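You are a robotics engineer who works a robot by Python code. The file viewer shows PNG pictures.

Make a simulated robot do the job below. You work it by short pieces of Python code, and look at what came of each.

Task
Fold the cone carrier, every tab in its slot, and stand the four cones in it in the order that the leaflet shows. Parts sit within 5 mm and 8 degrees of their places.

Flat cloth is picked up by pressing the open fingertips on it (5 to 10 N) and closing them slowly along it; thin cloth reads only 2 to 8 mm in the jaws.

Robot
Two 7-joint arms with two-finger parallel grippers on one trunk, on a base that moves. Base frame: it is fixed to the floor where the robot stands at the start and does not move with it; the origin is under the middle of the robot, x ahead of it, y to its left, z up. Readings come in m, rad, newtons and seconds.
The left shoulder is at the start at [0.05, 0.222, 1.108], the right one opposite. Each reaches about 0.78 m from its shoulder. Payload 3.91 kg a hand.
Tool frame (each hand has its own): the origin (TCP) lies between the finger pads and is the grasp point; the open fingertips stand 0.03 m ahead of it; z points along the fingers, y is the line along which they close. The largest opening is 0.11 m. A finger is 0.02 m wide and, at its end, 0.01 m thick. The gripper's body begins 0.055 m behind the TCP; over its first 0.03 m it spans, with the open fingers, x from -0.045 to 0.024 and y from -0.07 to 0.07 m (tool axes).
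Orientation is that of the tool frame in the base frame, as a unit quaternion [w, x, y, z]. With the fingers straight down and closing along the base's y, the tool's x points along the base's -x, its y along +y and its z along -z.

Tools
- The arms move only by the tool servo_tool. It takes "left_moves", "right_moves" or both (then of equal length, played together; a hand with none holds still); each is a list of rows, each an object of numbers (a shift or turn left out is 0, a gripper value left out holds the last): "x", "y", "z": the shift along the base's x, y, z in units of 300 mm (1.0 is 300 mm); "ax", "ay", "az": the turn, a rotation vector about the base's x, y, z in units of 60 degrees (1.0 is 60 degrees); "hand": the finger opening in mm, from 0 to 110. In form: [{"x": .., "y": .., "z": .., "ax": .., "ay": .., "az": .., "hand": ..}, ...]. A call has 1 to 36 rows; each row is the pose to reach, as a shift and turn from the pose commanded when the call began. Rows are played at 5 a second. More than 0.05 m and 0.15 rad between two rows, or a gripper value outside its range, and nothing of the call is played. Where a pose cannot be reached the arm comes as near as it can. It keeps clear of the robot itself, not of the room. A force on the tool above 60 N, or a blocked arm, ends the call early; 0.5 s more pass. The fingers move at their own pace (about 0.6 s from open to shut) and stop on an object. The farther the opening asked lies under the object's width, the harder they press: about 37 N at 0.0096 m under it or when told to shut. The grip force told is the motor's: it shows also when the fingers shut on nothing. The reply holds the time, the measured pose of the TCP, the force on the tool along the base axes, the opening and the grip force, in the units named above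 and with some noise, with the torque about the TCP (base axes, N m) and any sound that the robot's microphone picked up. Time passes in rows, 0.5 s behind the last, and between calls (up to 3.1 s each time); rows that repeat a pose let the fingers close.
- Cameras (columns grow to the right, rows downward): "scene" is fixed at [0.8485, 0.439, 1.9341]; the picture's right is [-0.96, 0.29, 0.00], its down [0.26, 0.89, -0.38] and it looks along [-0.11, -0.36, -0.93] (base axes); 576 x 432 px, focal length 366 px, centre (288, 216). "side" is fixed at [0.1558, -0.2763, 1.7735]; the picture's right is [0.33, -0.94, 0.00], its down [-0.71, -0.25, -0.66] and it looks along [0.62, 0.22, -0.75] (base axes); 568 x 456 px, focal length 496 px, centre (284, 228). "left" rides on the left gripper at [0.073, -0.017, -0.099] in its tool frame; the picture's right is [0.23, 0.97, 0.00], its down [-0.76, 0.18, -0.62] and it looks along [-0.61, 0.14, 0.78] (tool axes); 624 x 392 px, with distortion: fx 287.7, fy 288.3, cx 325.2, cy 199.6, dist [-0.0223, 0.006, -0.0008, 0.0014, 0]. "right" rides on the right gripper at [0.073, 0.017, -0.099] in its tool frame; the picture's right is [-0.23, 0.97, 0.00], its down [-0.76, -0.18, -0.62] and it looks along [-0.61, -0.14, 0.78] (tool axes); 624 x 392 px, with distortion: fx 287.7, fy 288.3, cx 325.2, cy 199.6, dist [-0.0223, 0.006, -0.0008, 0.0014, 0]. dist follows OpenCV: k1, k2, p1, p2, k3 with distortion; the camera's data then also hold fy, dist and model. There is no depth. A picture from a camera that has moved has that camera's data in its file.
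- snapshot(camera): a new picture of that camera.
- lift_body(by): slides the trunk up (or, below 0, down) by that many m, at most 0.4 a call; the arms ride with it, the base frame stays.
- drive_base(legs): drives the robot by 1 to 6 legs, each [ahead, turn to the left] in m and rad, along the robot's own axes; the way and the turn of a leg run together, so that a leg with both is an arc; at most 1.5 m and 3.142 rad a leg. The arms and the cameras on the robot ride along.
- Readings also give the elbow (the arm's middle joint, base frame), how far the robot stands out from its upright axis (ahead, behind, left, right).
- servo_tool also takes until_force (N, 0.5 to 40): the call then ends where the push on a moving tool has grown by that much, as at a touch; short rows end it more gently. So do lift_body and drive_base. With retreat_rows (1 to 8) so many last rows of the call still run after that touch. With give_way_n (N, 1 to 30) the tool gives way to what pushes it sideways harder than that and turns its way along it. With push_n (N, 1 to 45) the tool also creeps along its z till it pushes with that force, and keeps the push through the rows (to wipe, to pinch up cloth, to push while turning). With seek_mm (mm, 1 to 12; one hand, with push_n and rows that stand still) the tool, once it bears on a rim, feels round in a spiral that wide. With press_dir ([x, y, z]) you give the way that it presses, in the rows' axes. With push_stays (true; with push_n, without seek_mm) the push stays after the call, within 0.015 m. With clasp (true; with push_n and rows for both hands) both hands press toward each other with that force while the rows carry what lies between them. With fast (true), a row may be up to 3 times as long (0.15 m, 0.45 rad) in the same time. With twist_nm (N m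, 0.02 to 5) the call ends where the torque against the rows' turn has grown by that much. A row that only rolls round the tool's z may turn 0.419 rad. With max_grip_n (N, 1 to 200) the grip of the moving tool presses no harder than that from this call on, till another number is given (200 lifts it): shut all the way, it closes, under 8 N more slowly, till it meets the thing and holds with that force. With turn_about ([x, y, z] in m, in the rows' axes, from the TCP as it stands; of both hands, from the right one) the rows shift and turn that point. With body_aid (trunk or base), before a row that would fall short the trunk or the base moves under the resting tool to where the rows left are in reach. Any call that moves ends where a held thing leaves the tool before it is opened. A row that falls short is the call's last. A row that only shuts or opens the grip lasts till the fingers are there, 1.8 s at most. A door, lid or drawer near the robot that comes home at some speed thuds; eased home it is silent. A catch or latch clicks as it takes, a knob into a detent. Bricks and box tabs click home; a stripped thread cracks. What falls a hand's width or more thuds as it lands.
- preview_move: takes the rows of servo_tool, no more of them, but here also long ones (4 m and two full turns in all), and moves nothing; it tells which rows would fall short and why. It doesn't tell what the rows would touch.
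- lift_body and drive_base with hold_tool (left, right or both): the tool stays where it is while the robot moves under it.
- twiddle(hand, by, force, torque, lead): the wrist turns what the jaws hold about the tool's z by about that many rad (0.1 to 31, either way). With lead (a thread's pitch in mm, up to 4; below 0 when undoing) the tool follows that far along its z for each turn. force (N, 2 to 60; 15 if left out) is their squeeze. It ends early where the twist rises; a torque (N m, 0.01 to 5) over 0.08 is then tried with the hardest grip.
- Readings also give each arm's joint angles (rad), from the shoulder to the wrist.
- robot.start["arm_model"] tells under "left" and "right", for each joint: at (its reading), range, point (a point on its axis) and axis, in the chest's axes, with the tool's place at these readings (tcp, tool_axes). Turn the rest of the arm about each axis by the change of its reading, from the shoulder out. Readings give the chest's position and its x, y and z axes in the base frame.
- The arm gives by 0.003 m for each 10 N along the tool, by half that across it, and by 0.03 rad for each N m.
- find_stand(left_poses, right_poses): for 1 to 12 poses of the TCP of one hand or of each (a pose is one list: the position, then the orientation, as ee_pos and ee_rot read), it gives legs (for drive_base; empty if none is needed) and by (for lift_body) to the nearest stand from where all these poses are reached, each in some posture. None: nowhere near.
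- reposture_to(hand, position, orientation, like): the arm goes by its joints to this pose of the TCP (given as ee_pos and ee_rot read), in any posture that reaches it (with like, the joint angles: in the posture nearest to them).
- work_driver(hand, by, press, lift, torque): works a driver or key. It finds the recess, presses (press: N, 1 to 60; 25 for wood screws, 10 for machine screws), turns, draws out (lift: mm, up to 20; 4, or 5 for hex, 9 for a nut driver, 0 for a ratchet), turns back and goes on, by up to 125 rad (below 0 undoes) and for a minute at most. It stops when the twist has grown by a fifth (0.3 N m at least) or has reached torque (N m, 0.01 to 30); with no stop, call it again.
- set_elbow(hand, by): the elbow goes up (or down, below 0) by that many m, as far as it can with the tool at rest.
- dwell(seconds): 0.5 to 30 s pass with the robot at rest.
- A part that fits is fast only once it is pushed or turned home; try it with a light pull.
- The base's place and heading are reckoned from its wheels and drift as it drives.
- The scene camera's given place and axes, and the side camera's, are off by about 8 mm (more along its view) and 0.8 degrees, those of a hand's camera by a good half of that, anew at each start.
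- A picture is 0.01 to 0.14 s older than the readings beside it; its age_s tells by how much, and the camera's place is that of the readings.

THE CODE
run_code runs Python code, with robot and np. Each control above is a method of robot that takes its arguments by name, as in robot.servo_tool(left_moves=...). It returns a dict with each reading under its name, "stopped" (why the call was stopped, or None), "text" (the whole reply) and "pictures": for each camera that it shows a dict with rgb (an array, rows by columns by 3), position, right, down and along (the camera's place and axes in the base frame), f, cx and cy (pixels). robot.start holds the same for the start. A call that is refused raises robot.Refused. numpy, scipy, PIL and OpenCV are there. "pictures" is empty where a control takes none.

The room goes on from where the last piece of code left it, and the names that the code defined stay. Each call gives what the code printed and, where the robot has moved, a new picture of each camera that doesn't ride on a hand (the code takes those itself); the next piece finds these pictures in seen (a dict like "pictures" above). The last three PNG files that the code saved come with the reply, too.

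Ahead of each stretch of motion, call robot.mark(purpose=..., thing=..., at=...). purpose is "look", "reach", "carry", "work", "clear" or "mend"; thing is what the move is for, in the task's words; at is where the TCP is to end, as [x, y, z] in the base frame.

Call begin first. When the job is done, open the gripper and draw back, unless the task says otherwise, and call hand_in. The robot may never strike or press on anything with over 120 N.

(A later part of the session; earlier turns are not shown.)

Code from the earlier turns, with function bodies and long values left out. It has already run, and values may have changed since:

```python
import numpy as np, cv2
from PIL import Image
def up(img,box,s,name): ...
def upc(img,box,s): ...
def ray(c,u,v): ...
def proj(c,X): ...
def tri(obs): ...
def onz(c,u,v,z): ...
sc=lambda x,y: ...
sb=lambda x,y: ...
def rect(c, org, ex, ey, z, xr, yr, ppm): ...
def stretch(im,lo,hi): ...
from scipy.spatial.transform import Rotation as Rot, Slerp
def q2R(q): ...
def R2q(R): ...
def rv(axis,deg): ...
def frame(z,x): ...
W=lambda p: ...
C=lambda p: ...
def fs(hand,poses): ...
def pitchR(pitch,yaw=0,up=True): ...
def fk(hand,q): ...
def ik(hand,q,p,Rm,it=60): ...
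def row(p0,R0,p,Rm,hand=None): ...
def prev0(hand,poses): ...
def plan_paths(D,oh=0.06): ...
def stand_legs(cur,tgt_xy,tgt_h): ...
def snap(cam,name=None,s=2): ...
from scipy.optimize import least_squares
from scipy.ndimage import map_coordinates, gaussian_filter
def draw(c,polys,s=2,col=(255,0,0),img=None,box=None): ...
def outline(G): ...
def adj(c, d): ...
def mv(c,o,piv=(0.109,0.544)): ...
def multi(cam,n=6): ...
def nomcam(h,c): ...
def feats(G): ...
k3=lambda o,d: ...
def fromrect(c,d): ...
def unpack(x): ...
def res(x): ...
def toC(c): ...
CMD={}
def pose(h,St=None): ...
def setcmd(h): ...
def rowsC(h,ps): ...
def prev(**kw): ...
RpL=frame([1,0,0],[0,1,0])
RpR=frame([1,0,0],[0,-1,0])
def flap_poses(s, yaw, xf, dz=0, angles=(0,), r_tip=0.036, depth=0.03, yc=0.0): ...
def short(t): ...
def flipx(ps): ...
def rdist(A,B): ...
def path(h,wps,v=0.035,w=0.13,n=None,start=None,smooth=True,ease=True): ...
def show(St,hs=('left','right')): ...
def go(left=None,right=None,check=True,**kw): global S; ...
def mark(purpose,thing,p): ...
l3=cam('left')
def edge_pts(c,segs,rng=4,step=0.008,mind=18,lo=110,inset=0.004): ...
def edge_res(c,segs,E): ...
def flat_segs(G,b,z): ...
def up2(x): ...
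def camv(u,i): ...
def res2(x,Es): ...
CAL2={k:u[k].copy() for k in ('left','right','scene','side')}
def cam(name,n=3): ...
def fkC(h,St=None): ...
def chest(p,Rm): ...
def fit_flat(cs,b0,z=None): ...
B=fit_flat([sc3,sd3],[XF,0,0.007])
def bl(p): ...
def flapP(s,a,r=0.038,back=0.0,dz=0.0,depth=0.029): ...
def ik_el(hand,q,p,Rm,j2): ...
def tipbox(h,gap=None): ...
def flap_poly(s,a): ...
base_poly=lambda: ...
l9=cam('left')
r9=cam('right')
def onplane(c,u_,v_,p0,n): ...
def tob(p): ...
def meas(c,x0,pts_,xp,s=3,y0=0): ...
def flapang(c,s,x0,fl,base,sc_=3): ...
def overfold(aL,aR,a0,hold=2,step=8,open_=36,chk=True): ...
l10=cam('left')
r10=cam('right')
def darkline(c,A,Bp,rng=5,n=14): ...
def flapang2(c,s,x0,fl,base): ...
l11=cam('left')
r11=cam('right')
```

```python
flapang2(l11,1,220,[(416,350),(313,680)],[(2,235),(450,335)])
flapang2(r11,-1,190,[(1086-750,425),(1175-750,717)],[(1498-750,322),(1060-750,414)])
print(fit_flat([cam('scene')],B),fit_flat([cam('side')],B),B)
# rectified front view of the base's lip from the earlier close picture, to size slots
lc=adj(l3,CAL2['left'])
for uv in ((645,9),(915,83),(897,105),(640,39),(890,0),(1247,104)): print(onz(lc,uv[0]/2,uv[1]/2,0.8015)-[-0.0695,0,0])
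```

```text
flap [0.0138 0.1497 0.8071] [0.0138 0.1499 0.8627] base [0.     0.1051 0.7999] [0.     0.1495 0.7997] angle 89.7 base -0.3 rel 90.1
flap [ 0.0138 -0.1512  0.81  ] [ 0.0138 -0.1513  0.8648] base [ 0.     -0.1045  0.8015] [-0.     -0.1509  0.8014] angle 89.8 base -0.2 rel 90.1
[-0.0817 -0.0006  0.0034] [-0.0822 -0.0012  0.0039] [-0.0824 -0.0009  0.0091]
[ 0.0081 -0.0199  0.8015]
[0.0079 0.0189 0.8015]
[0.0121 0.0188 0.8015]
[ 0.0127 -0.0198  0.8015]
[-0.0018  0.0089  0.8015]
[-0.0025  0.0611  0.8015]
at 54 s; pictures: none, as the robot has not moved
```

```python
B=np.array([-0.082,-0.001,0.004]); RB=rv([0,0,1],np.degrees(B[2]))
WB=0.1012; HB=0.0655; WT=0.090; HF=0.0645
YR=-0.07; DR=0.023
def baseT(xc,zc,a):
    """frame of the base: origin on the back crease (mid plane), pitched by a (front edge up = +)"""
    return bl([0,0,0])*[0,1,0]+np.array([xc,0,zc]),RB@rv([0,1,0],a)
def Rhand(T,back=0.0):
    o,Rb=T; return o+Rb@np.array([-WB+DR-0.03-back,YR,0]),Rb@RpR
XC=B[0]+WB; T0=baseT(XC,0.801,0)
mid=lambda A,Bm,t:Slerp([0,1],Rot.from_matrix([A,Bm]))(t).as_matrix()
r0=CMD['right']; l0=CMD['left']; g=Rhand(T0)
pr=path('right',[(r0[0]+[-0.042,0,0],r0[1],26),(np.array([-0.135,-0.11,0.82]),mid(r0[1],g[1],0.55),26),Rhand(T0,0.04)+(24,),g+(18,)],v=0.025,w=0.14)
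RLw=rv([0,1,0],40)@RpL
pl=path('left',[(l0[0]+[-0.042,0,0],l0[1],26),(np.array([-0.135,0.18,0.90]),mid(l0[1],RLw,0.5),30),(np.array([-0.125,0.20,1.0]),RLw,40)],v=0.025,w=0.14,n=len(pr))
print(len(pr)); print(prev(left=pl,right=pr))
ps=[Rhand(baseT(XC,0.8025,a)) for a in (0,30,60,90)]+[Rhand(baseT(-0.035,0.88,a)) for a in (45,0,-25,-45)]
print(prev(right=pr[::3]+ps))
for k,(p,Rm,hh) in enumerate(pr): print(k,(p+0.03*Rm[:,2]).round(3),end=' ')
```

```text
16
left hand would fall short: row 9, 10, 11, 12, 13, 14 (row 9: joint 4 at its end (1 is at the shoulder); short by 0.007 m and 0.07 rad; another posture of the arm reaches the last pose; with body_aid the robot looks for a place from which the rows are in reach)
every row is in reach
0 [-0.053 -0.15   0.839] 1 [-0.077 -0.15   0.839] 2 [-0.086 -0.149  0.839] 3 [-0.092 -0.145  0.837] 4 [-0.097 -0.139  0.834] 5 [-0.101 -0.131  0.83 ] 6 [-0.103 -0.122  0.826] 7 [-0.105 -0.114  0.822] 8 [-0.105 -0.107  0.819] 9 [-0.105 -0.098  0.814] 10 [-0.104 -0.088  0.809] 11 [-0.103 -0.08   0.805] 12 [-0.101 -0.073  0.802] 13 [-0.098 -0.071  0.801] 14 [-0.074 -0.071  0.801] 15 [-0.059 -0.071  0.801]
at 54 s; pictures: scene, side
```

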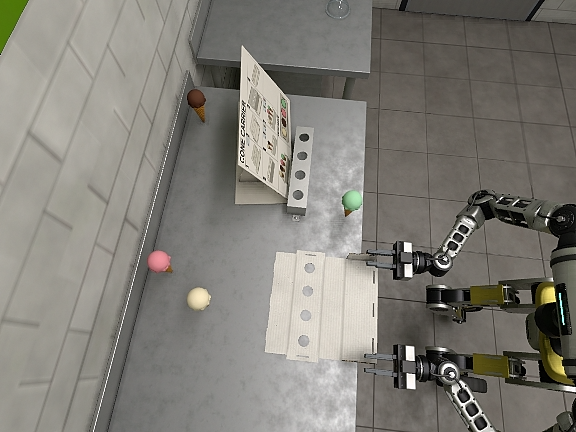

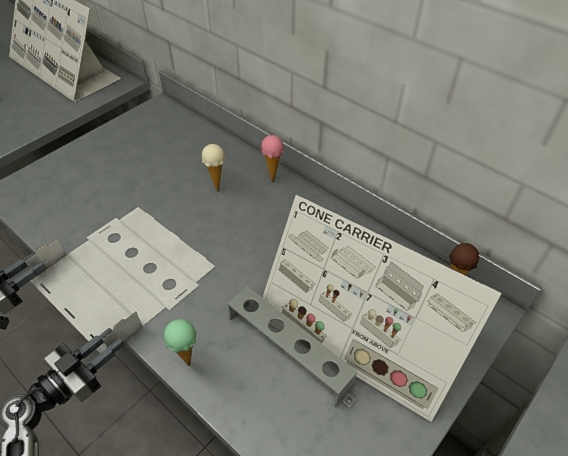

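```python
pl=path('left',[(l0[0]+[-0.042,0,0],l0[1],26),(np.array([-0.11,0.195,0.90]),mid(l0[1],RLw,0.5),30),(np.array([-0.05,0.21,1.02]),RLw,40)],v=0.025,w=0.14,n=len(pr))
mark('reach','carrier base',g[0])
go(left=pl,right=pr)
r12=cam('right'); l12=cam('left')
bp=base_poly()
Image.fromarray(draw(r12,[bp,flap_poly(1,90),flap_poly(-1,90)]+tipbox('right'),2)).save('a.png'); Image.fromarray(draw(l12,[bp,flap_poly(1,90),flap_poly(-1,90)],2)).save('b.png')
```

```text
t 57.9 stopped None {}
left p [-0.0504  0.2113  1.0197] cmd [-0.05  0.21  1.02] rot err 0.2 F [ 0.8923 -0.0616  0.    ] M [ 0.0208 -0.0238  0.02  ] gap 0.0404 0.0 q [1.274, 0.935, -0.86, 2.082, 0.876, -1.593, -0.641]
right p [-0.088  -0.0737  0.8008] cmd [-0.0887 -0.0714  0.801 ] rot err 0.1 F [0.4769 0.4154 0.5   ] M [-0.0354  0.0069 -0.01  ] gap 0.0178 0.0 q [0.553, 0.422, -1.312, 1.848, -0.925, -1.244, -0.019]
  >> left joints allow a turn about the tool's z of: [2.443, -4.189]
  >> right joints allow a turn about the tool's z of: [3.316, -3.84]
at 58 s; pictures: scene, side, a.png, b.png
```

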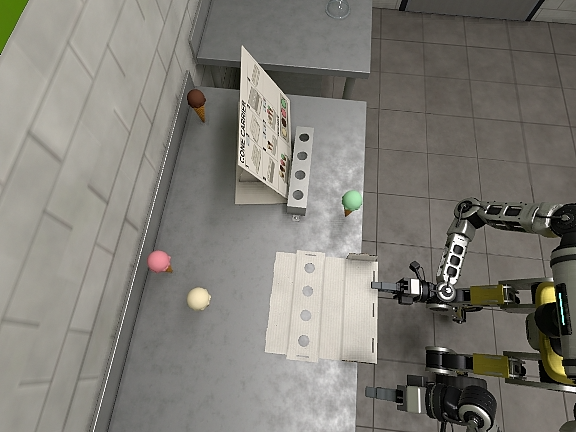

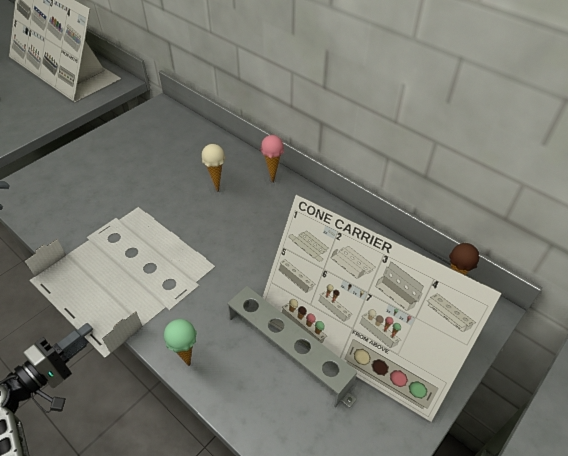

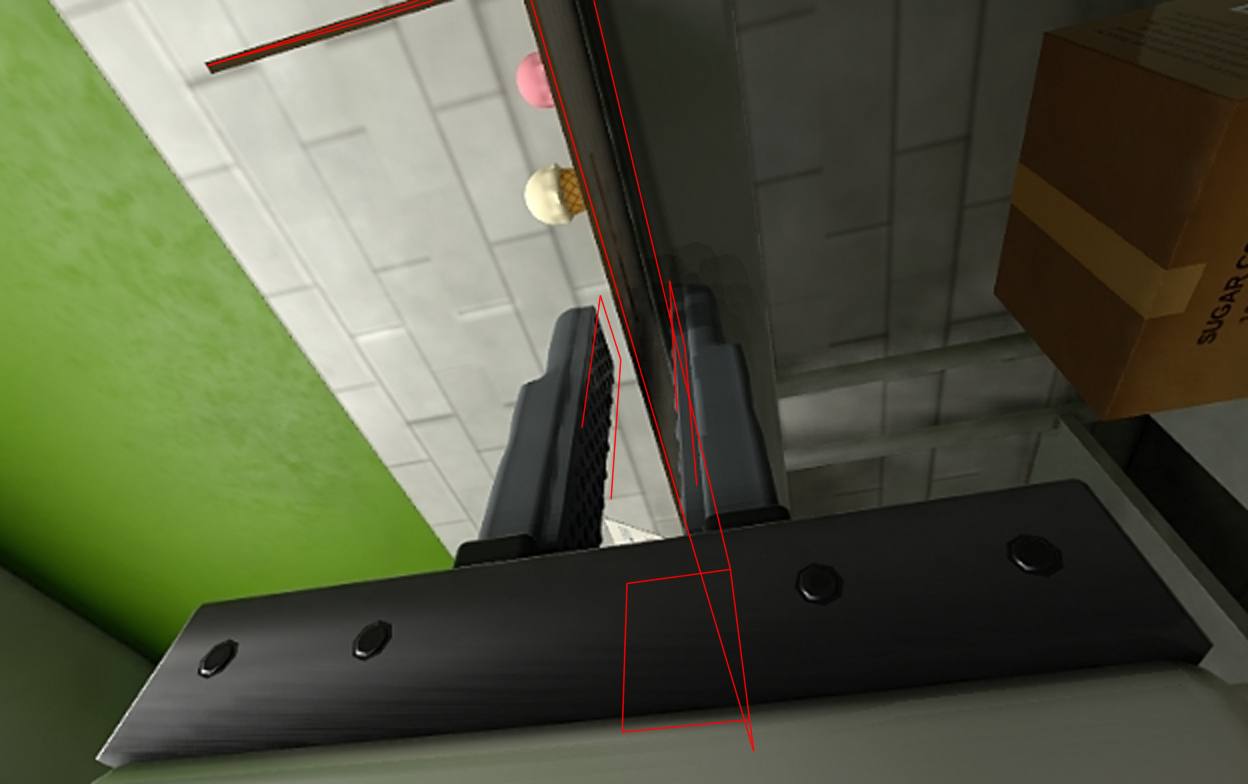

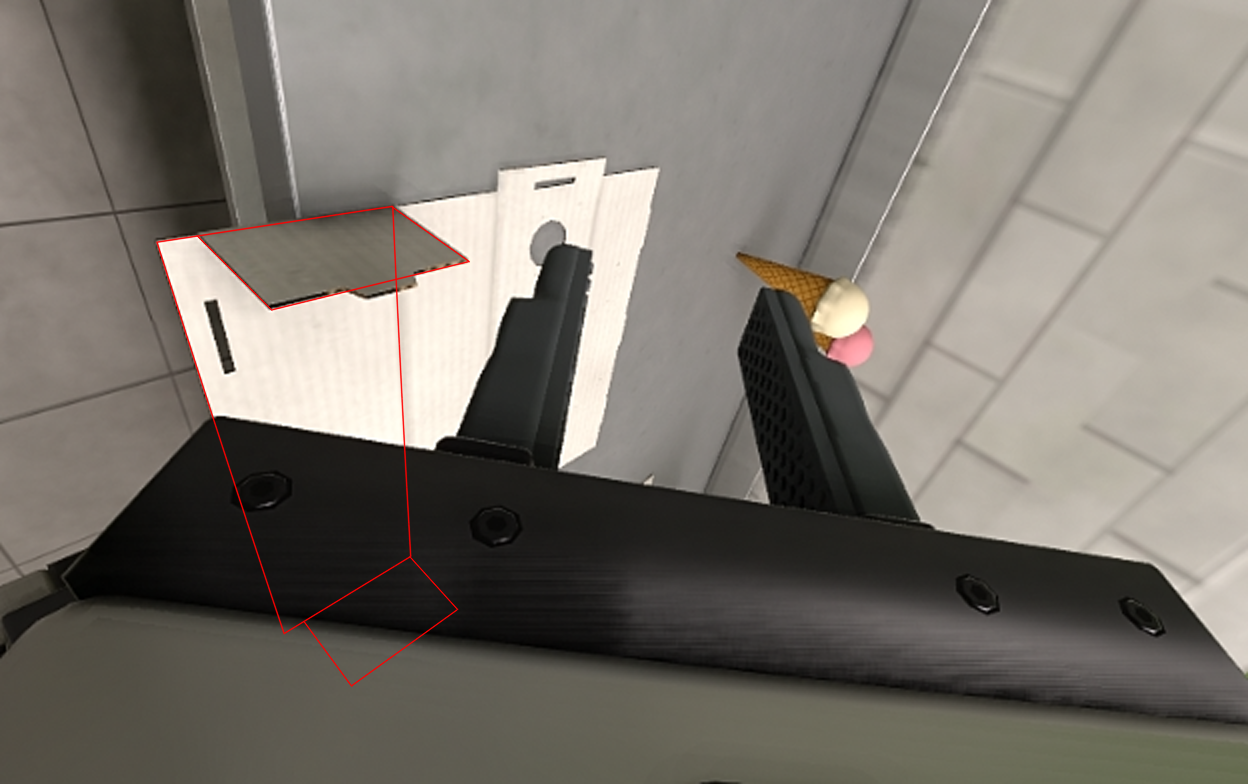

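```python
mark('work','back wall',Rhand(baseT(XC,0.803,90))[0])
go(right=[Rhand(T0)+(0,)],max_grip_n=25)
A_=[3,9,16,24,32,40,48,56,64,72,79,85,89,90,90,90]
go(right=[Rhand(baseT(XC,0.801+0.0025*min(1,a/9),a))+(0,) for a in A_])
l13=cam('left','x' and 3); Image.fromarray(draw(l13,[],2)).save('a.png')
Image.fromarray(upc(cam('side')['rgb'],(0,170,240,400),4)).save('b.png')
```

```text
t 59.3 stopped None {}
right p [-0.0881 -0.0736  0.8008] cmd [-0.0887 -0.0714  0.801 ] rot err 0.1 F [0.5 0.1 0.5] M [-0.0123 -0.0485  0.01  ] gap 0.0015 21.6 q [0.553, 0.422, -1.312, 1.848, -0.925, -1.244, -0.019]
  >> right joints allow a turn about the tool's z of: [3.316, -3.84]
t 62.6 stopped None {}
right p [ 0.0209 -0.0703  0.9132] cmd [ 0.0195 -0.071   0.9117] rot err 0.1 F [-0.0308 -0.4462  0.8   ] M [ 0.0085 -0.0723  0.02  ] gap 0.0015 22.1 q [1.457, -0.157, -0.696, 0.548, 0.716, -1.885, -1.108]
  >> right joints allow a turn about the tool's z of: [4.189, -1.92]
at 63 s; pictures: scene, side, a.png, b.png
```

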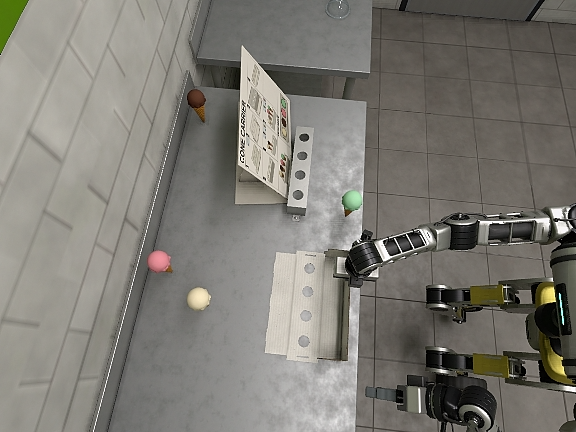

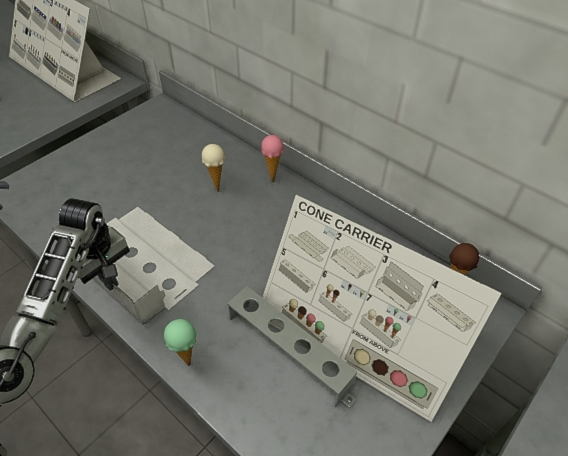

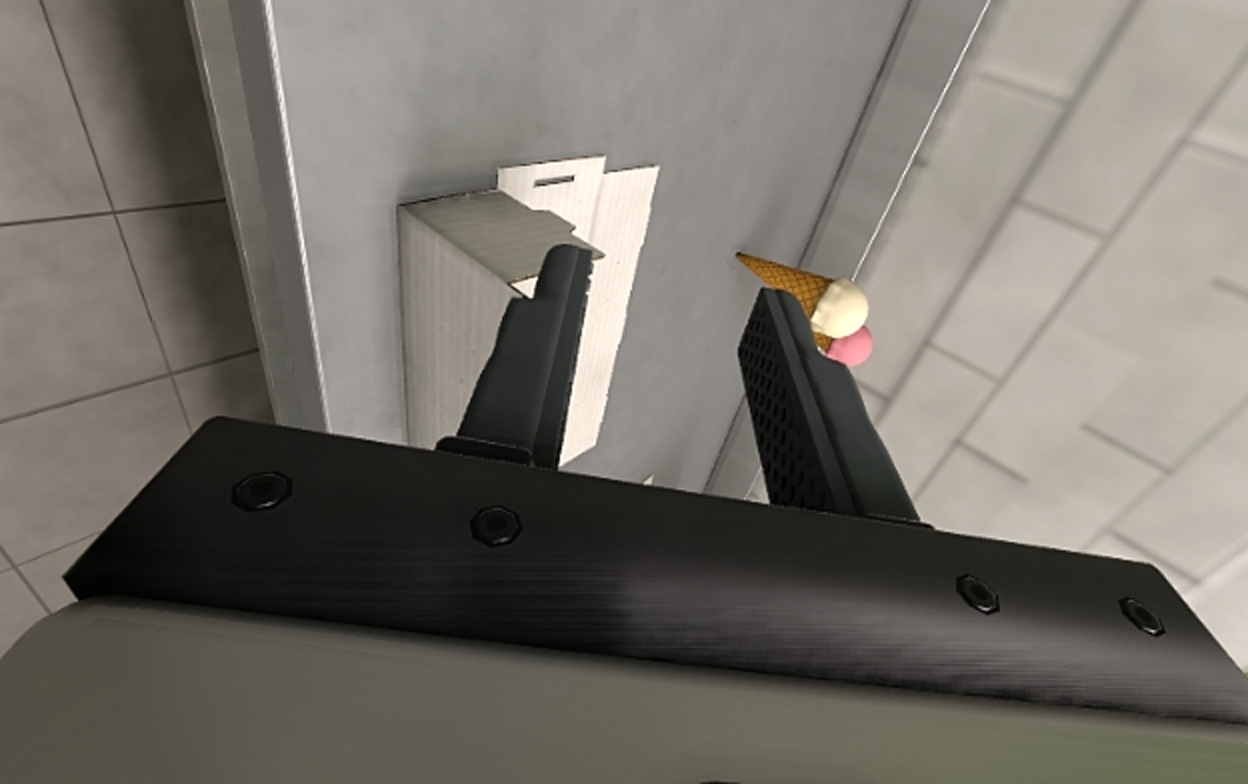

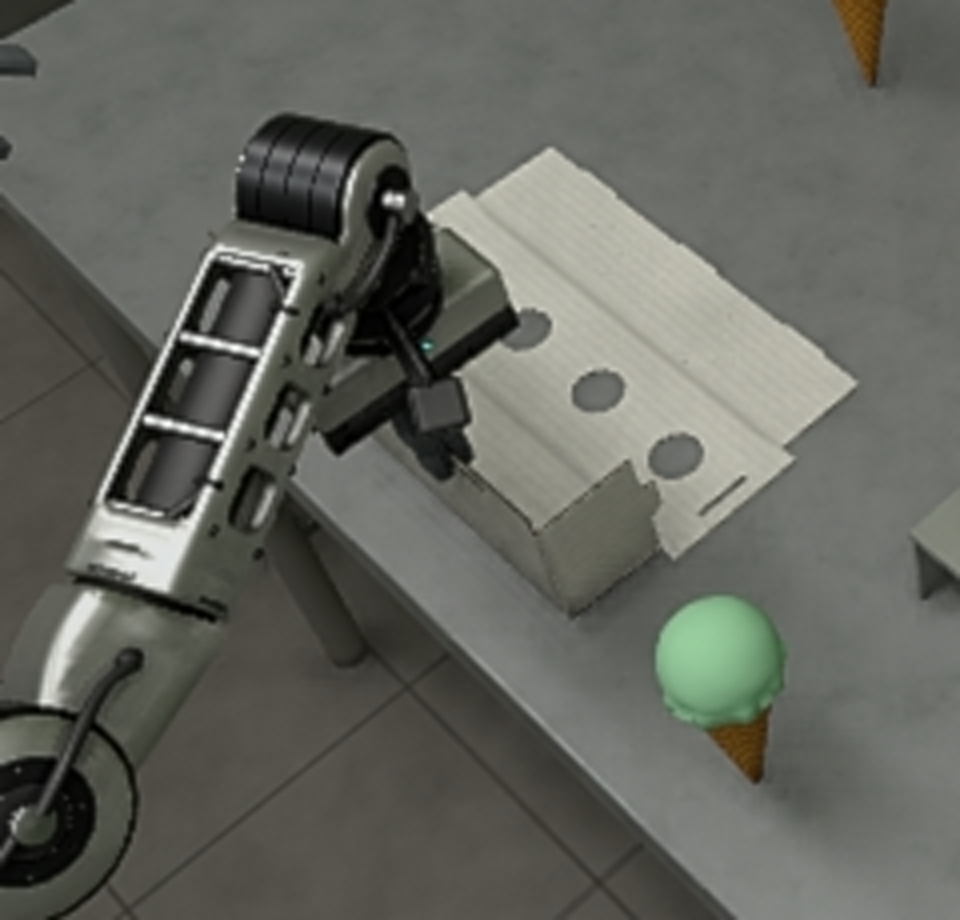

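```python
def ease(n):
    w=np.ones(n); w[0]=w[-1]=0.45; return np.cumsum(w)/w.sum()
s_=ease(18); A0,A1=90,-38
Ts=[baseT(XC+(-0.05-XC)*np.clip((t-0.25)/0.75,0,1),0.8035+(0.85-0.8035)*np.clip((t-0.15)/0.85,0,1),A0+(A1-A0)*t) for t in s_]
pr=[Rhand(T)+(0,) for T in Ts]
RLv=RB@rv([0,1,0],88)@RpL
pl=path('left',[(np.array([-0.055,0.19,1.10]),mid(RLw,RLv,0.6),44),(np.array([-0.05,0.085,1.145]),RLv,44)],n=18)
mark('work','back wall',pr[-1][0])
if go(left=pl,right=pr): T1=Ts[-1]
def chain(T,a1,a2,a3):
    o,Rb=T; P_=[o]; Rs=[]; a=0
    for ang,Ln in ((a1,HB),(a2,WT),(a3,HF)):
        a+=ang; Rr=Rb@rv([0,1,0],-a); Rs.append(Rr); P_.append(P_[-1]+Rr@[Ln,0,0])
    return P_,Rs
def box_polys(T,a1,a2,a3,fl=(90,90)):
    o,Rb=T; P_,Rs=chain(T,a1,a2,a3); y=Rb[:,1]; out=[]
    out.append([o+Rb@np.array([x,yy,0]) for x,yy in ((0,.1496),(-WB,.1496),(-WB,-.1496),(0,-.1496),(0,.1496))])
    for i,hw in enumerate((.1496,.1616,.1496)): out.append([P_[i]+hw*y,P_[i+1]+hw*y,P_[i+1]-hw*y,P_[i]-hw*y,P_[i]+hw*y])
    for s,a in zip((1,-1),fl):
        Rr=rv([s,0,0],a); out.append([o+Rb@(np.array([0,s*.1496,0])+Rr@np.array([x-WB,s*r,0])) for x,r in ((0.0138,0),(0.0138,0.0639),(0.042,0.0639),(0.045,0.073),(0.068,0.073),(0.071,0.0639),(0.0994,0.0639),(0.0994,0))])
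    return out
l14=cam('left'); sd4=cam('side'); sc4=cam('scene')
pp=box_polys(Ts[-1],52,0,0)
Image.fromarray(draw(l14,pp,2)).save('a.png'); Image.fromarray(draw(sd4,pp,4,box=(0,140,240,400))).save('b.png')
```

```text
t 66.7 stopped None {}
left p [-0.049   0.086   1.1457] cmd [-0.05   0.085  1.145] rot err 0.2 F [ 0.7154  0.623  -0.3   ] M [-0.0038  0.0092  0.04  ] gap 0.0438 0.0 q [2.115, 0.209, -1.525, 0.82, 1.848, -2.012, -0.845]
right p [-0.1361 -0.07    0.7838] cmd [-0.135  -0.0713  0.7834] rot err 0.3 F [ 0.1308 -0.0539  0.4   ] M [-0.0323  0.0515 -0.01  ] gap 0.0015 21.9 q [0.562, 0.307, -1.574, 1.375, -1.672, -1.59, 0.529]
  >> left joints allow a turn about the tool's z of: [2.094, -3.84]
  >> right joints allow a turn about the tool's z of: [2.443, -3.491]
at 67 s; pictures: scene, side, a.png, b.png
```

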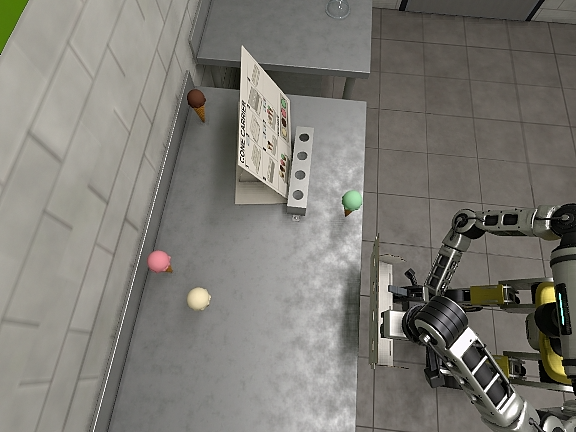

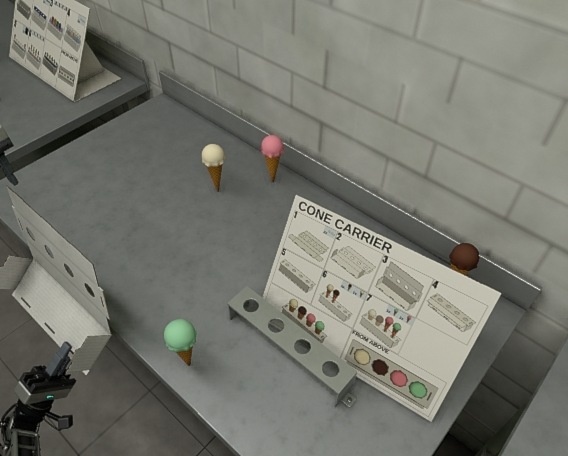

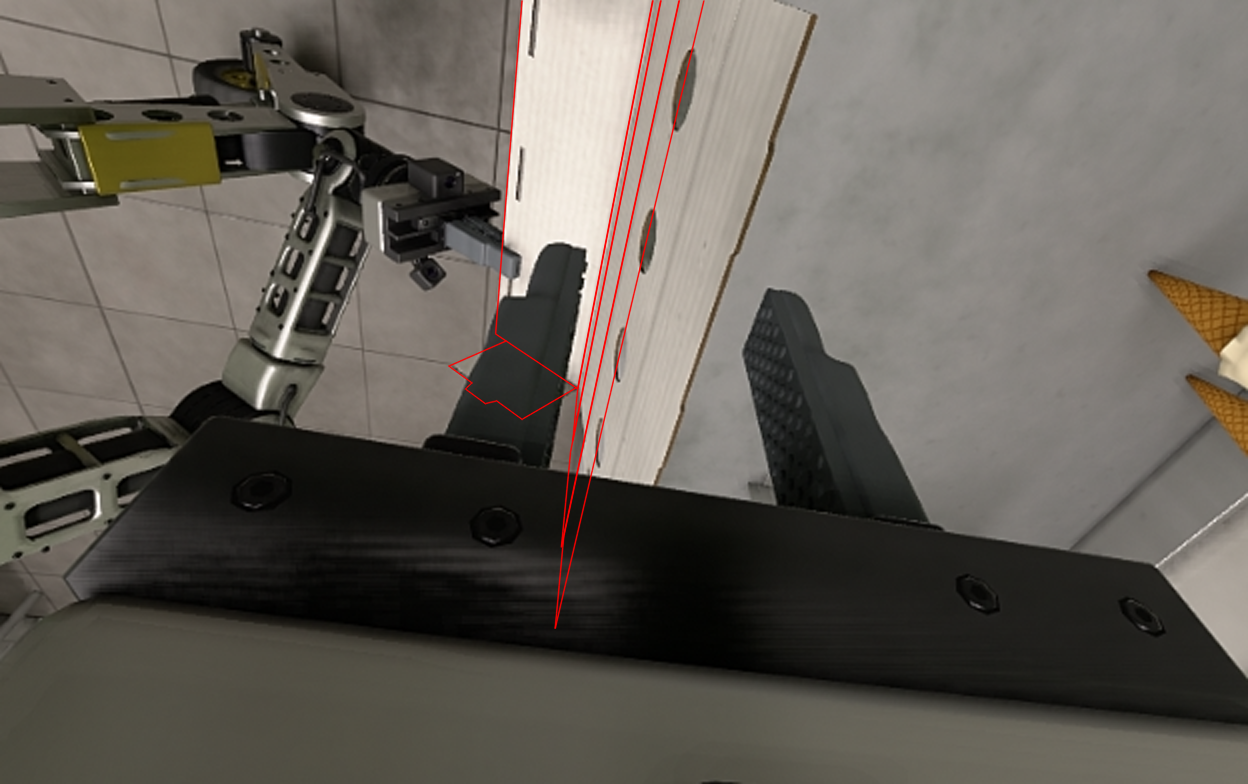

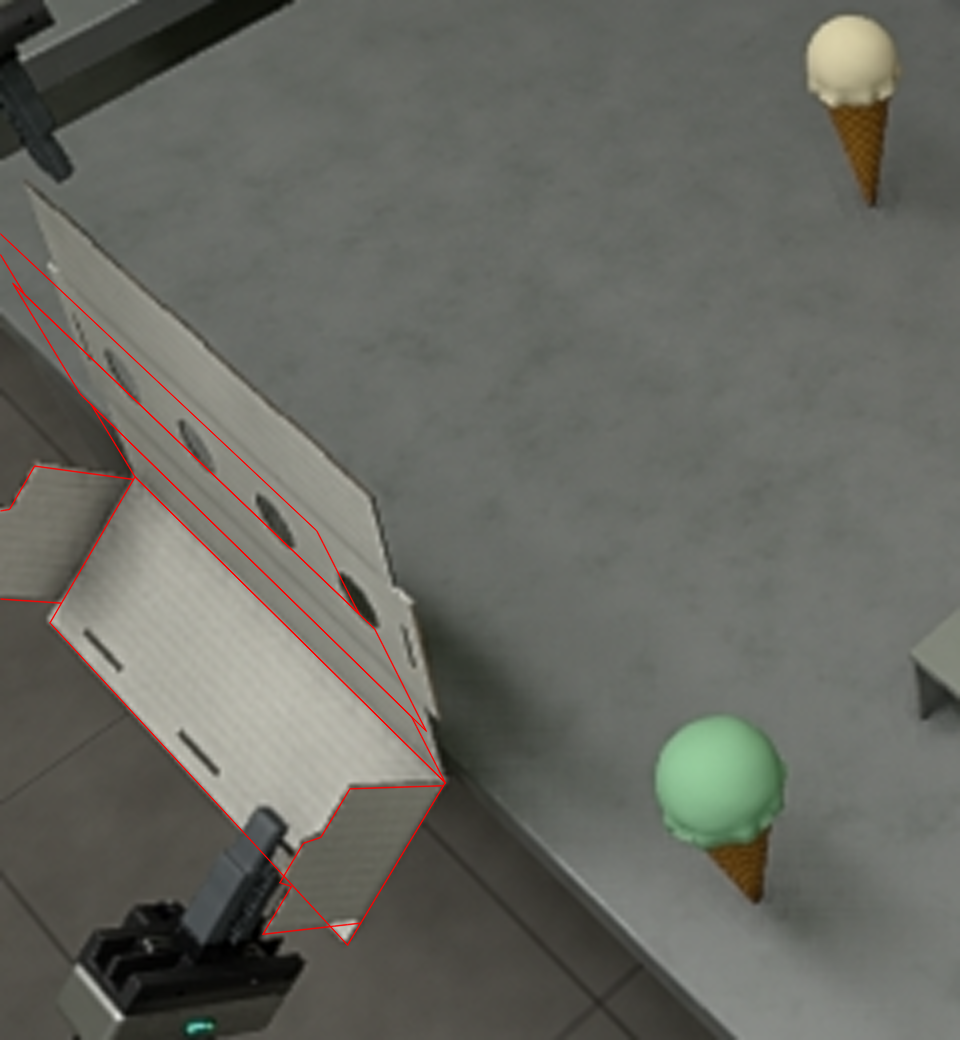

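```python
def fit_chain(T,obs,a0):
    def f(a):
        P_,Rs=chain(T,*a); y=T[1][:,1]; r_=[]
        for c,i,yy,uv in obs: r_+=list(proj(c,P_[i]+yy*y)[0]-uv)
        return np.r_[r_,(a[1:]-np.array(a0[1:]))*0.3]
    s=least_squares(f,a0); return s.x,s.fun
sp=lambda x,y:np.array([x/4,140+y/4])
a,fr=fit_chain(T1,[(sd4,3,.1496,sp(26,182)),(sd4,3,-.1496,sp(373,496)),(sd4,2,-.1616,sp(412,600)),(sd4,2,.1616,sp(47,266)),(sd4,1,-.1616,sp(438,717)),(l14,3,.1496,np.array([813,15])/2)],[46,0,0])
print(a,fr.round(1)); aF=a
Image.fromarray(draw(l14,box_polys(T1,*a),2)).save('a.png')
YL=0.08; DL=0.028
def Lhand(T,a1,a2,a3,back=0.0):
    P_,Rs=chain(T,a1,a2,a3); d=Rs[2][:,0]
    return P_[3]+YL*T[1][:,1]+d*(0.03-DL+back),frame(-d,T[1][:,1])
print(Lhand(T1,*a))
for da in (0,-3,-6):
    T=baseT(-0.05,0.85,-38+da); print(da,prev(left=[Lhand(T,*a,back=0.04),Lhand(T,*a)],right=[Rhand(T)]*2))
```

```text
[44.8148 -0.1818 -0.435 ] [ 0.1 -0.6  0.3 -0.5  0.   0.9  0.5 -0.3  0.6  0.9 -1.   2.5 -0.1 -0.1]
(array([-0.0216,  0.0791,  1.0701]), array([[-0.004 ,  0.9907, -0.1357],
       [ 1.    ,  0.004 , -0.0005],
       [ 0.    , -0.1357, -0.9907]]))
0 left hand would fall short: row 1 (row 1: joint 6 at its end (1 is at the shoulder); short by 0.01 m and 0.035 rad; another posture of the arm reaches the last pose; with body_aid the robot looks for a place from which the rows are in reach)
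-3 every row is in reach
-6 every row is in reach
at 67 s; pictures: scene, side, a.png
```

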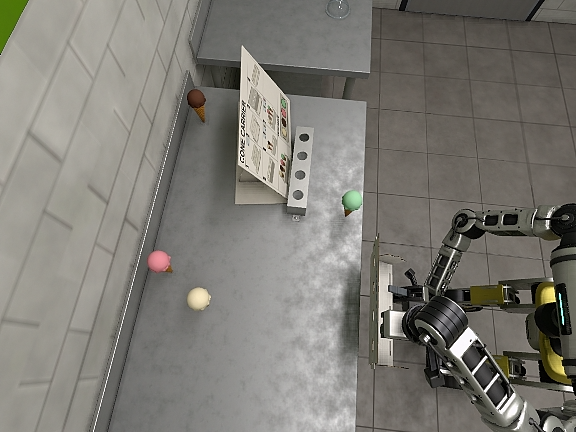

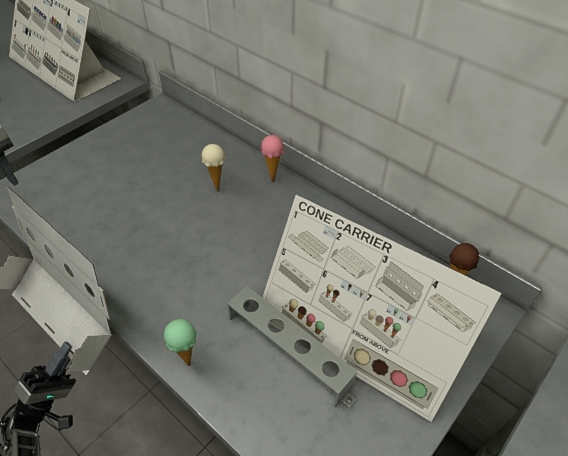

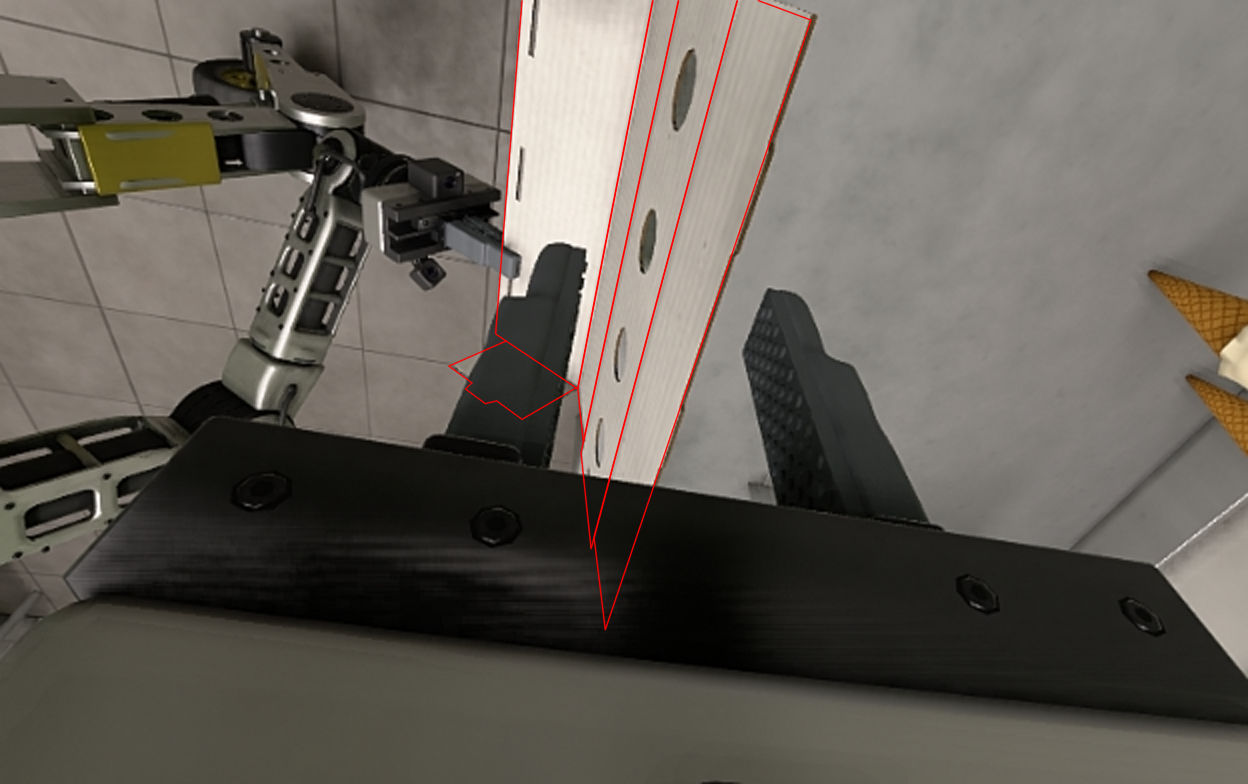

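```python
aF=np.array([45.3,0,-0.3]); T2=baseT(-0.05,0.85,-42)
gL=Lhand(T2,*aF)
pl=path('left',[Lhand(T2,*aF,back=0.04)+(36,),gL+(22,)],v=0.02)
pr=[Rhand(baseT(-0.05,0.85,a))+(0,) for a in (-39.5,-41,-42)]
mark('reach','front wall',gL[0])
go(left=pl,right=pr)
l15=cam('left'); Image.fromarray(draw(l15,box_polys(T2,*aF)+tipbox('left'),2)).save('a.png')
def sm(t): t=np.clip(t,0,1); return t*t*(3-2*t)
XC2=0.043
def close_state(t,a2end=77):
    T=baseT(-0.05+(XC2+0.05)*sm(t),0.85+(0.801-0.85)*t**1.6,-42*(1-np.clip(t/0.9,0,1)))
    return T,(aF[0]+(90-aF[0])*np.clip(t/0.9,0,1),a2end*t**0.85,0)
st=[close_state(t) for t in ease(16)]
print(prev(left=[Lhand(T,*a) for T,a in st]+[Lhand(st[-1][0],90,a,0) for a in (84,91)],right=[Rhand(T) for T,a in st]+[Rhand(st[-1][0])]*2))
for T,a in st:
    o,Rb=T; d=Rb[:,0]; print(np.round(a,1),'base z at edge %.3f'%(o[2]+(-0.029-o[0])*d[2]/d[0]),o.round(3),Lhand(T,*a)[0].round(3))
```

```text
t 68.2 stopped None {}
left p [-0.0398  0.0799  1.0728] cmd [-0.0395  0.079   1.0717] rot err 0.1 F [-1.2385 -0.4076 -0.2   ] M [ 0.0023 -0.0315 -0.02  ] gap 0.0286 0.5 q [2.005, 0.244, -1.616, 0.92, 1.913, -1.908, -0.805]
right p [-0.1309 -0.072   0.7786] cmd [-0.1301 -0.0713  0.7776] rot err 0.3 F [-0.2077  0.2385  0.1   ] M [-0.0023  0.0315  0.03  ] gap 0.0015 22.1 q [0.569, 0.264, -1.581, 1.246, -1.723, -1.639, 0.607]
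  >> left joints allow a turn about the tool's z of: [2.094, -4.014]
  >> right joints allow a turn about the tool's z of: [2.269, -3.665]
every row is in reach
[46.8  3.9  0. ] base z at edge 0.868 [-0.05  -0.001  0.85 ] [-0.051  0.079  1.072]
[50.1 10.6  0. ] base z at edge 0.863 [-0.048 -0.001  0.849] [-0.067  0.079  1.069]
[53.5 16.6  0. ] base z at edge 0.857 [-0.043 -0.001  0.847] [-0.08   0.079  1.064]
[56.8 22.2  0. ] base z at edge 0.850 [-0.037 -0.001  0.845] [-0.089  0.079  1.058]
[60.1 27.6  0. ] base z at edge 0.843 [-0.03  -0.001  0.843] [-0.096  0.079  1.049]
[63.5 32.8  0. ] base z at edge 0.837 [-0.022 -0.001  0.84 ] [-0.101  0.079  1.04 ]
[66.8 37.8  0. ] base z at edge 0.831 [-0.013 -0.001  0.837] [-0.104  0.079  1.029]
[70.1 42.7  0. ] base z at edge 0.825 [-0.004 -0.001  0.834] [-0.106  0.079  1.016]
[73.5 47.5  0. ] base z at edge 0.821 [ 0.006 -0.001  0.83 ] [-0.107  0.079  1.003]
[76.8 52.3  0. ] base z at edge 0.817 [ 0.015 -0.001  0.826] [-0.107  0.079  0.989]
[80.1 57.   0. ] base z at edge 0.814 [ 0.023 -0.001  0.822] [-0.107  0.078  0.974]
[83.5 61.6  0. ] base z at edge 0.811 [ 0.03  -0.001  0.818] [-0.107  0.078  0.959]
[86.8 66.1  0. ] base z at edge 0.810 [ 0.036 -0.001  0.813] [-0.107  0.078  0.943]
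[90.  70.6  0. ] base z at edge 0.808 [ 0.041 -0.001  0.808] [-0.107  0.078  0.926]
[90. 75.  0.] base z at edge 0.803 [ 0.043 -0.001  0.803] [-0.109  0.078  0.909]
[90. 77.  0.] base z at edge 0.801 [ 0.043 -0.001  0.801] [-0.11   0.078  0.902]
at 68 s; pictures: scene, side, a.png
```

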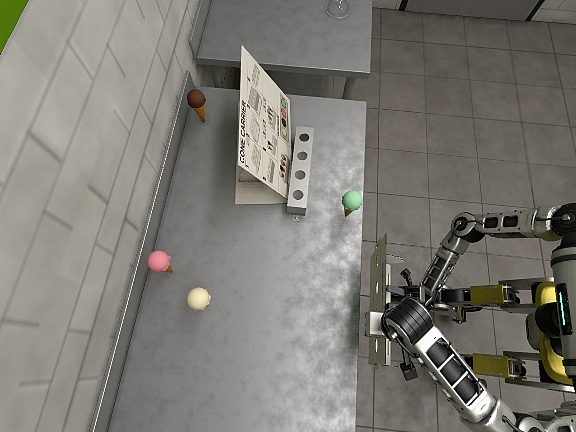

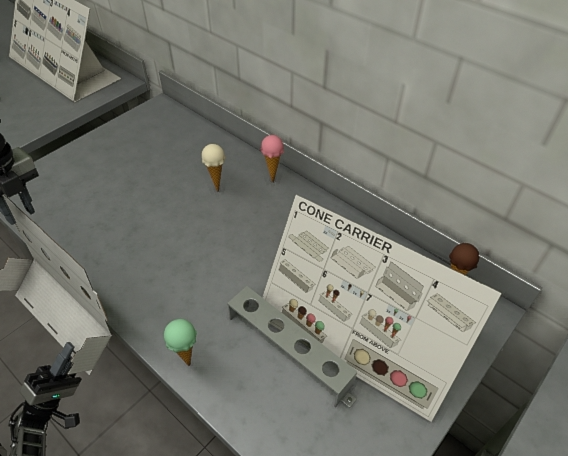

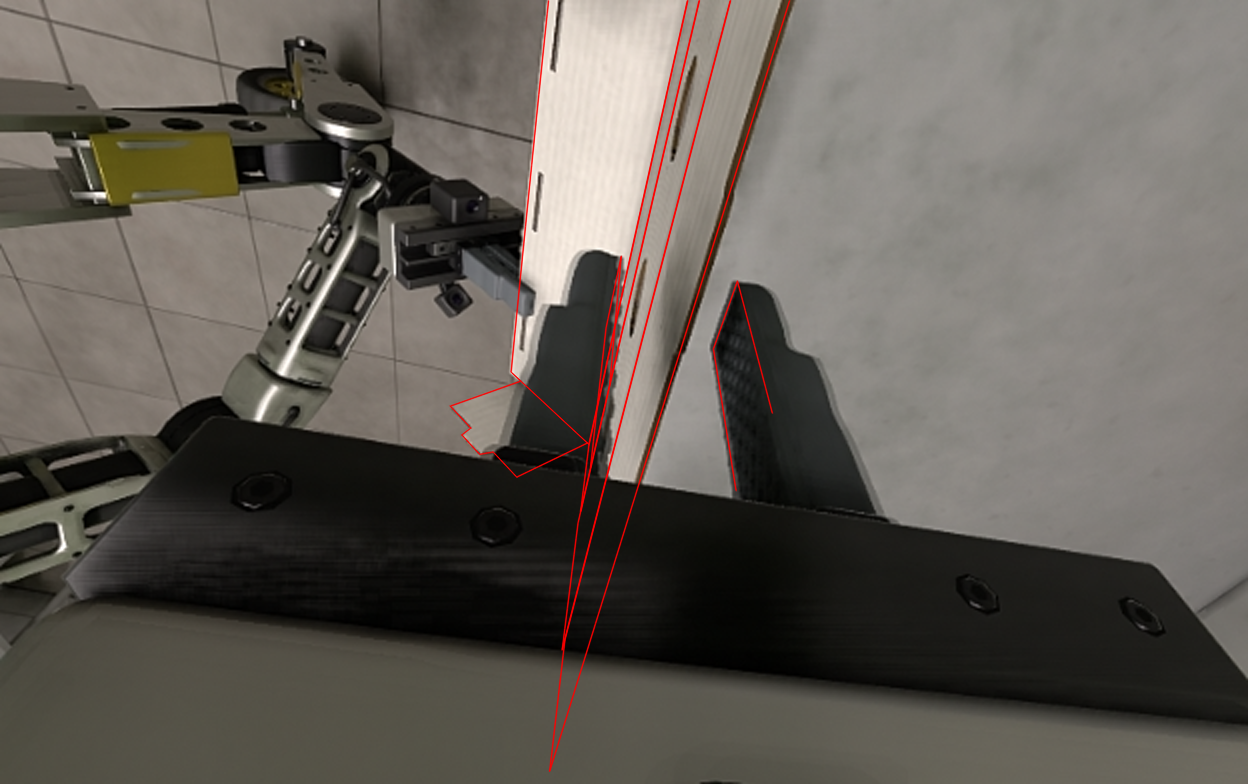

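```python
mark('work','carrier top',Lhand(st[-1][0],*st[-1][1])[0])
go(left=[gL+(0,)],max_grip_n=18)
go(left=[Lhand(T,*a)+(0,) for T,a in st[:7]],right=[Rhand(T)+(0,) for T,a in st[:7]])
T,a=st[6]
l16=cam('left'); sd5=cam('side')
Image.fromarray(draw(l16,box_polys(T,*a),2)).save('a.png'); Image.fromarray(draw(sd5,box_polys(T,*a),4,box=(0,170,240,400))).save('b.png')
```

```text
t 69.5 stopped None {}
left p [-0.0397  0.0799  1.0724] cmd [-0.0395  0.079   1.0717] rot err 0.1 F [-0.7769 -0.2154 -0.1   ] M [-0.0108 -0.0262 -0.01  ] gap 0.0012 23.9 q [2.004, 0.246, -1.614, 0.922, 1.913, -1.908, -0.803]
  >> left joints allow a turn about the tool's z of: [2.094, -4.014]
t 71.4 stopped None {}
left p [-0.1044  0.0795  1.0292] cmd [-0.1044  0.0786  1.0286] rot err 0.6 F [-0.0999  3.1     3.4   ] M [-0.0946 -0.0069 -0.16  ] gap 0.0018 18.8 q [2.122, 0.625, -1.705, 2.009, 1.415, -1.454, -0.134]
right p [-0.1139 -0.0708  0.7968] cmd [-0.113  -0.0714  0.797 ] rot err 0.7 F [ 1.4691 -2.7462 -4.2   ] M [-0.0323  0.4415 -0.1   ] gap 0.0018 22.5 q [0.564, 0.393, -1.485, 1.646, -1.389, -1.389, 0.312]
  >> left joints allow a turn about the tool's z of: [2.793, -3.142]
  >> right joints allow a turn about the tool's z of: [2.618, -3.316]
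at 71 s; pictures: scene, side, a.png, b.png
```

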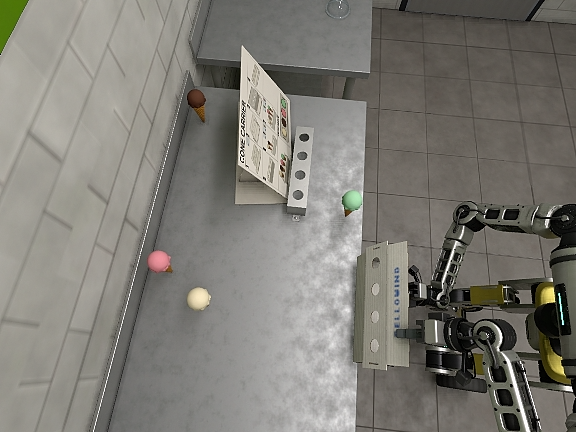

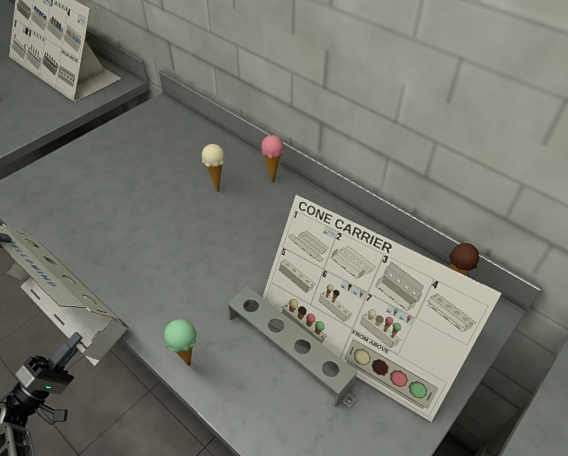

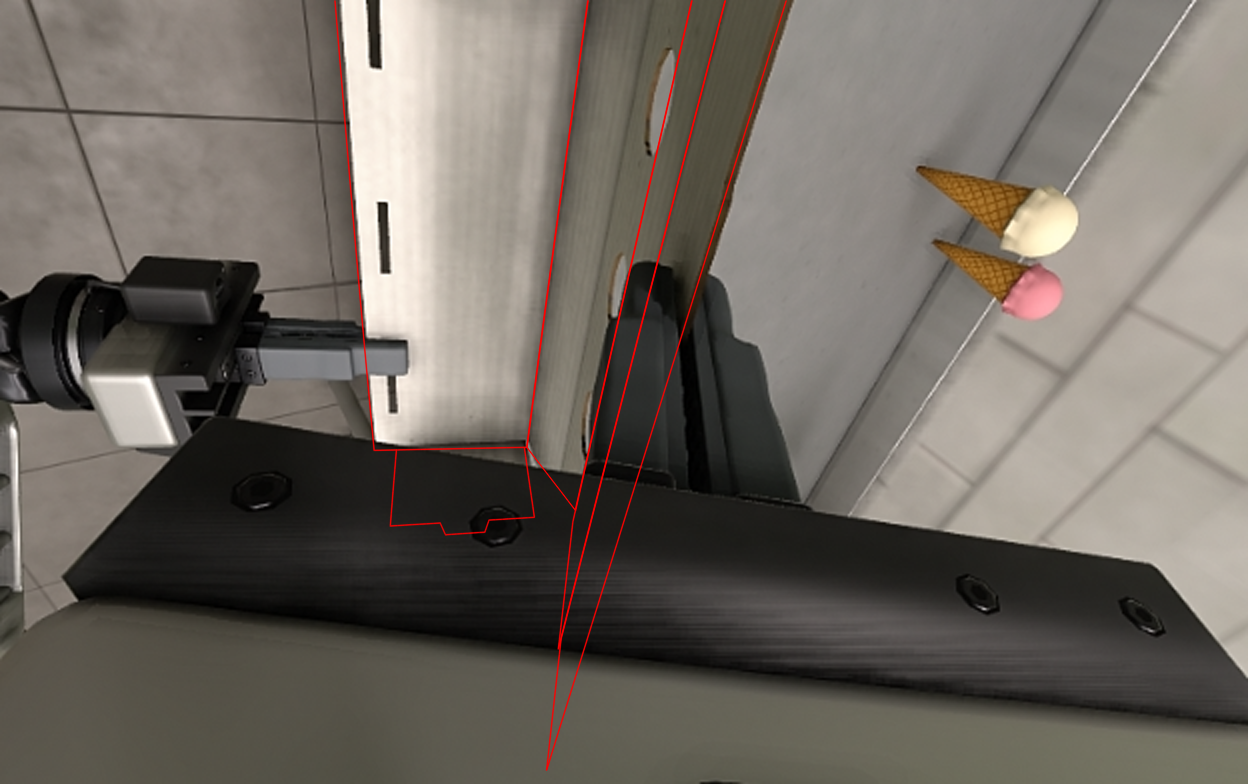

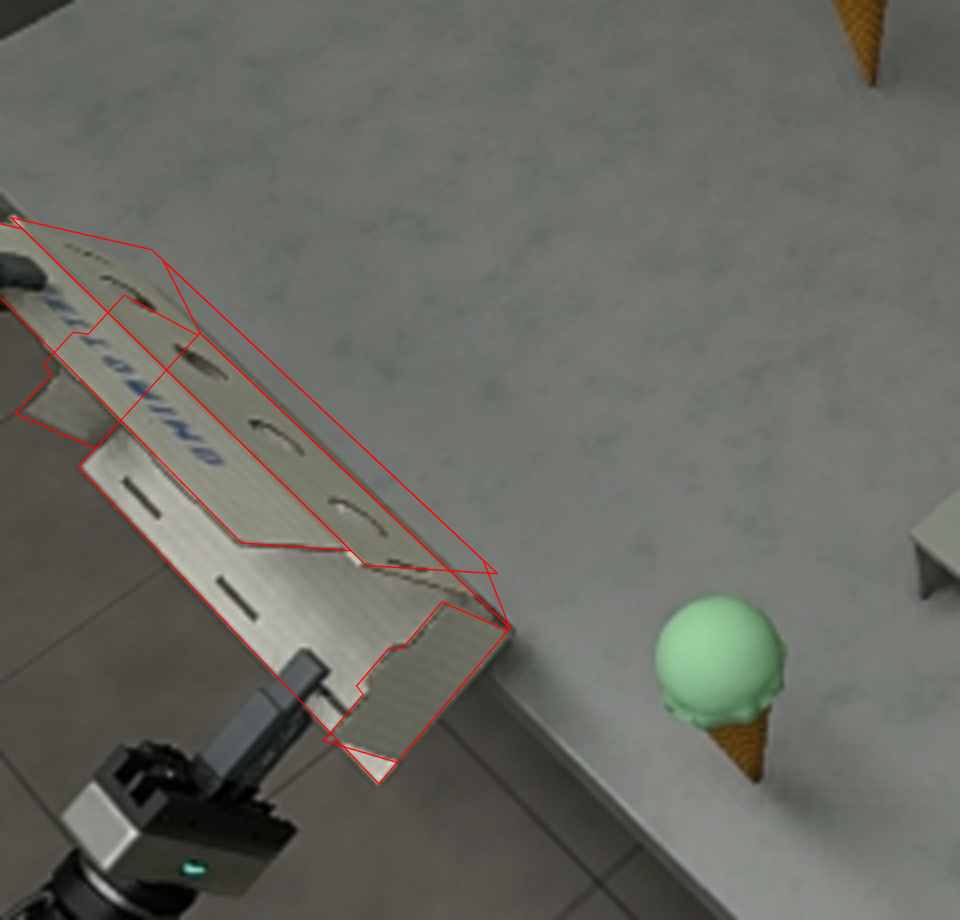

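```python
sd5=cam('side',6); sc5=cam('scene',6); r16=cam('right')
Image.fromarray(np.hstack([draw(sd5,[],10,box=(70,280,140,375)),draw(sc5,[],6,box=(340,228,425,386))[:950].repeat(1,0)[:948].__array__() if False else cv2.resize(draw(sc5,[],6,box=(340,228,425,386)),(510,950))])).save('a.png')
Image.fromarray(draw(r16,box_polys(T,*a),2)).save('b.png')
Image.fromarray(draw(sc5,box_polys(T,*a),6,box=(340,228,425,386))).save('c.png')
```

```text
at 71 s; pictures: a.png, b.png, c.png
```

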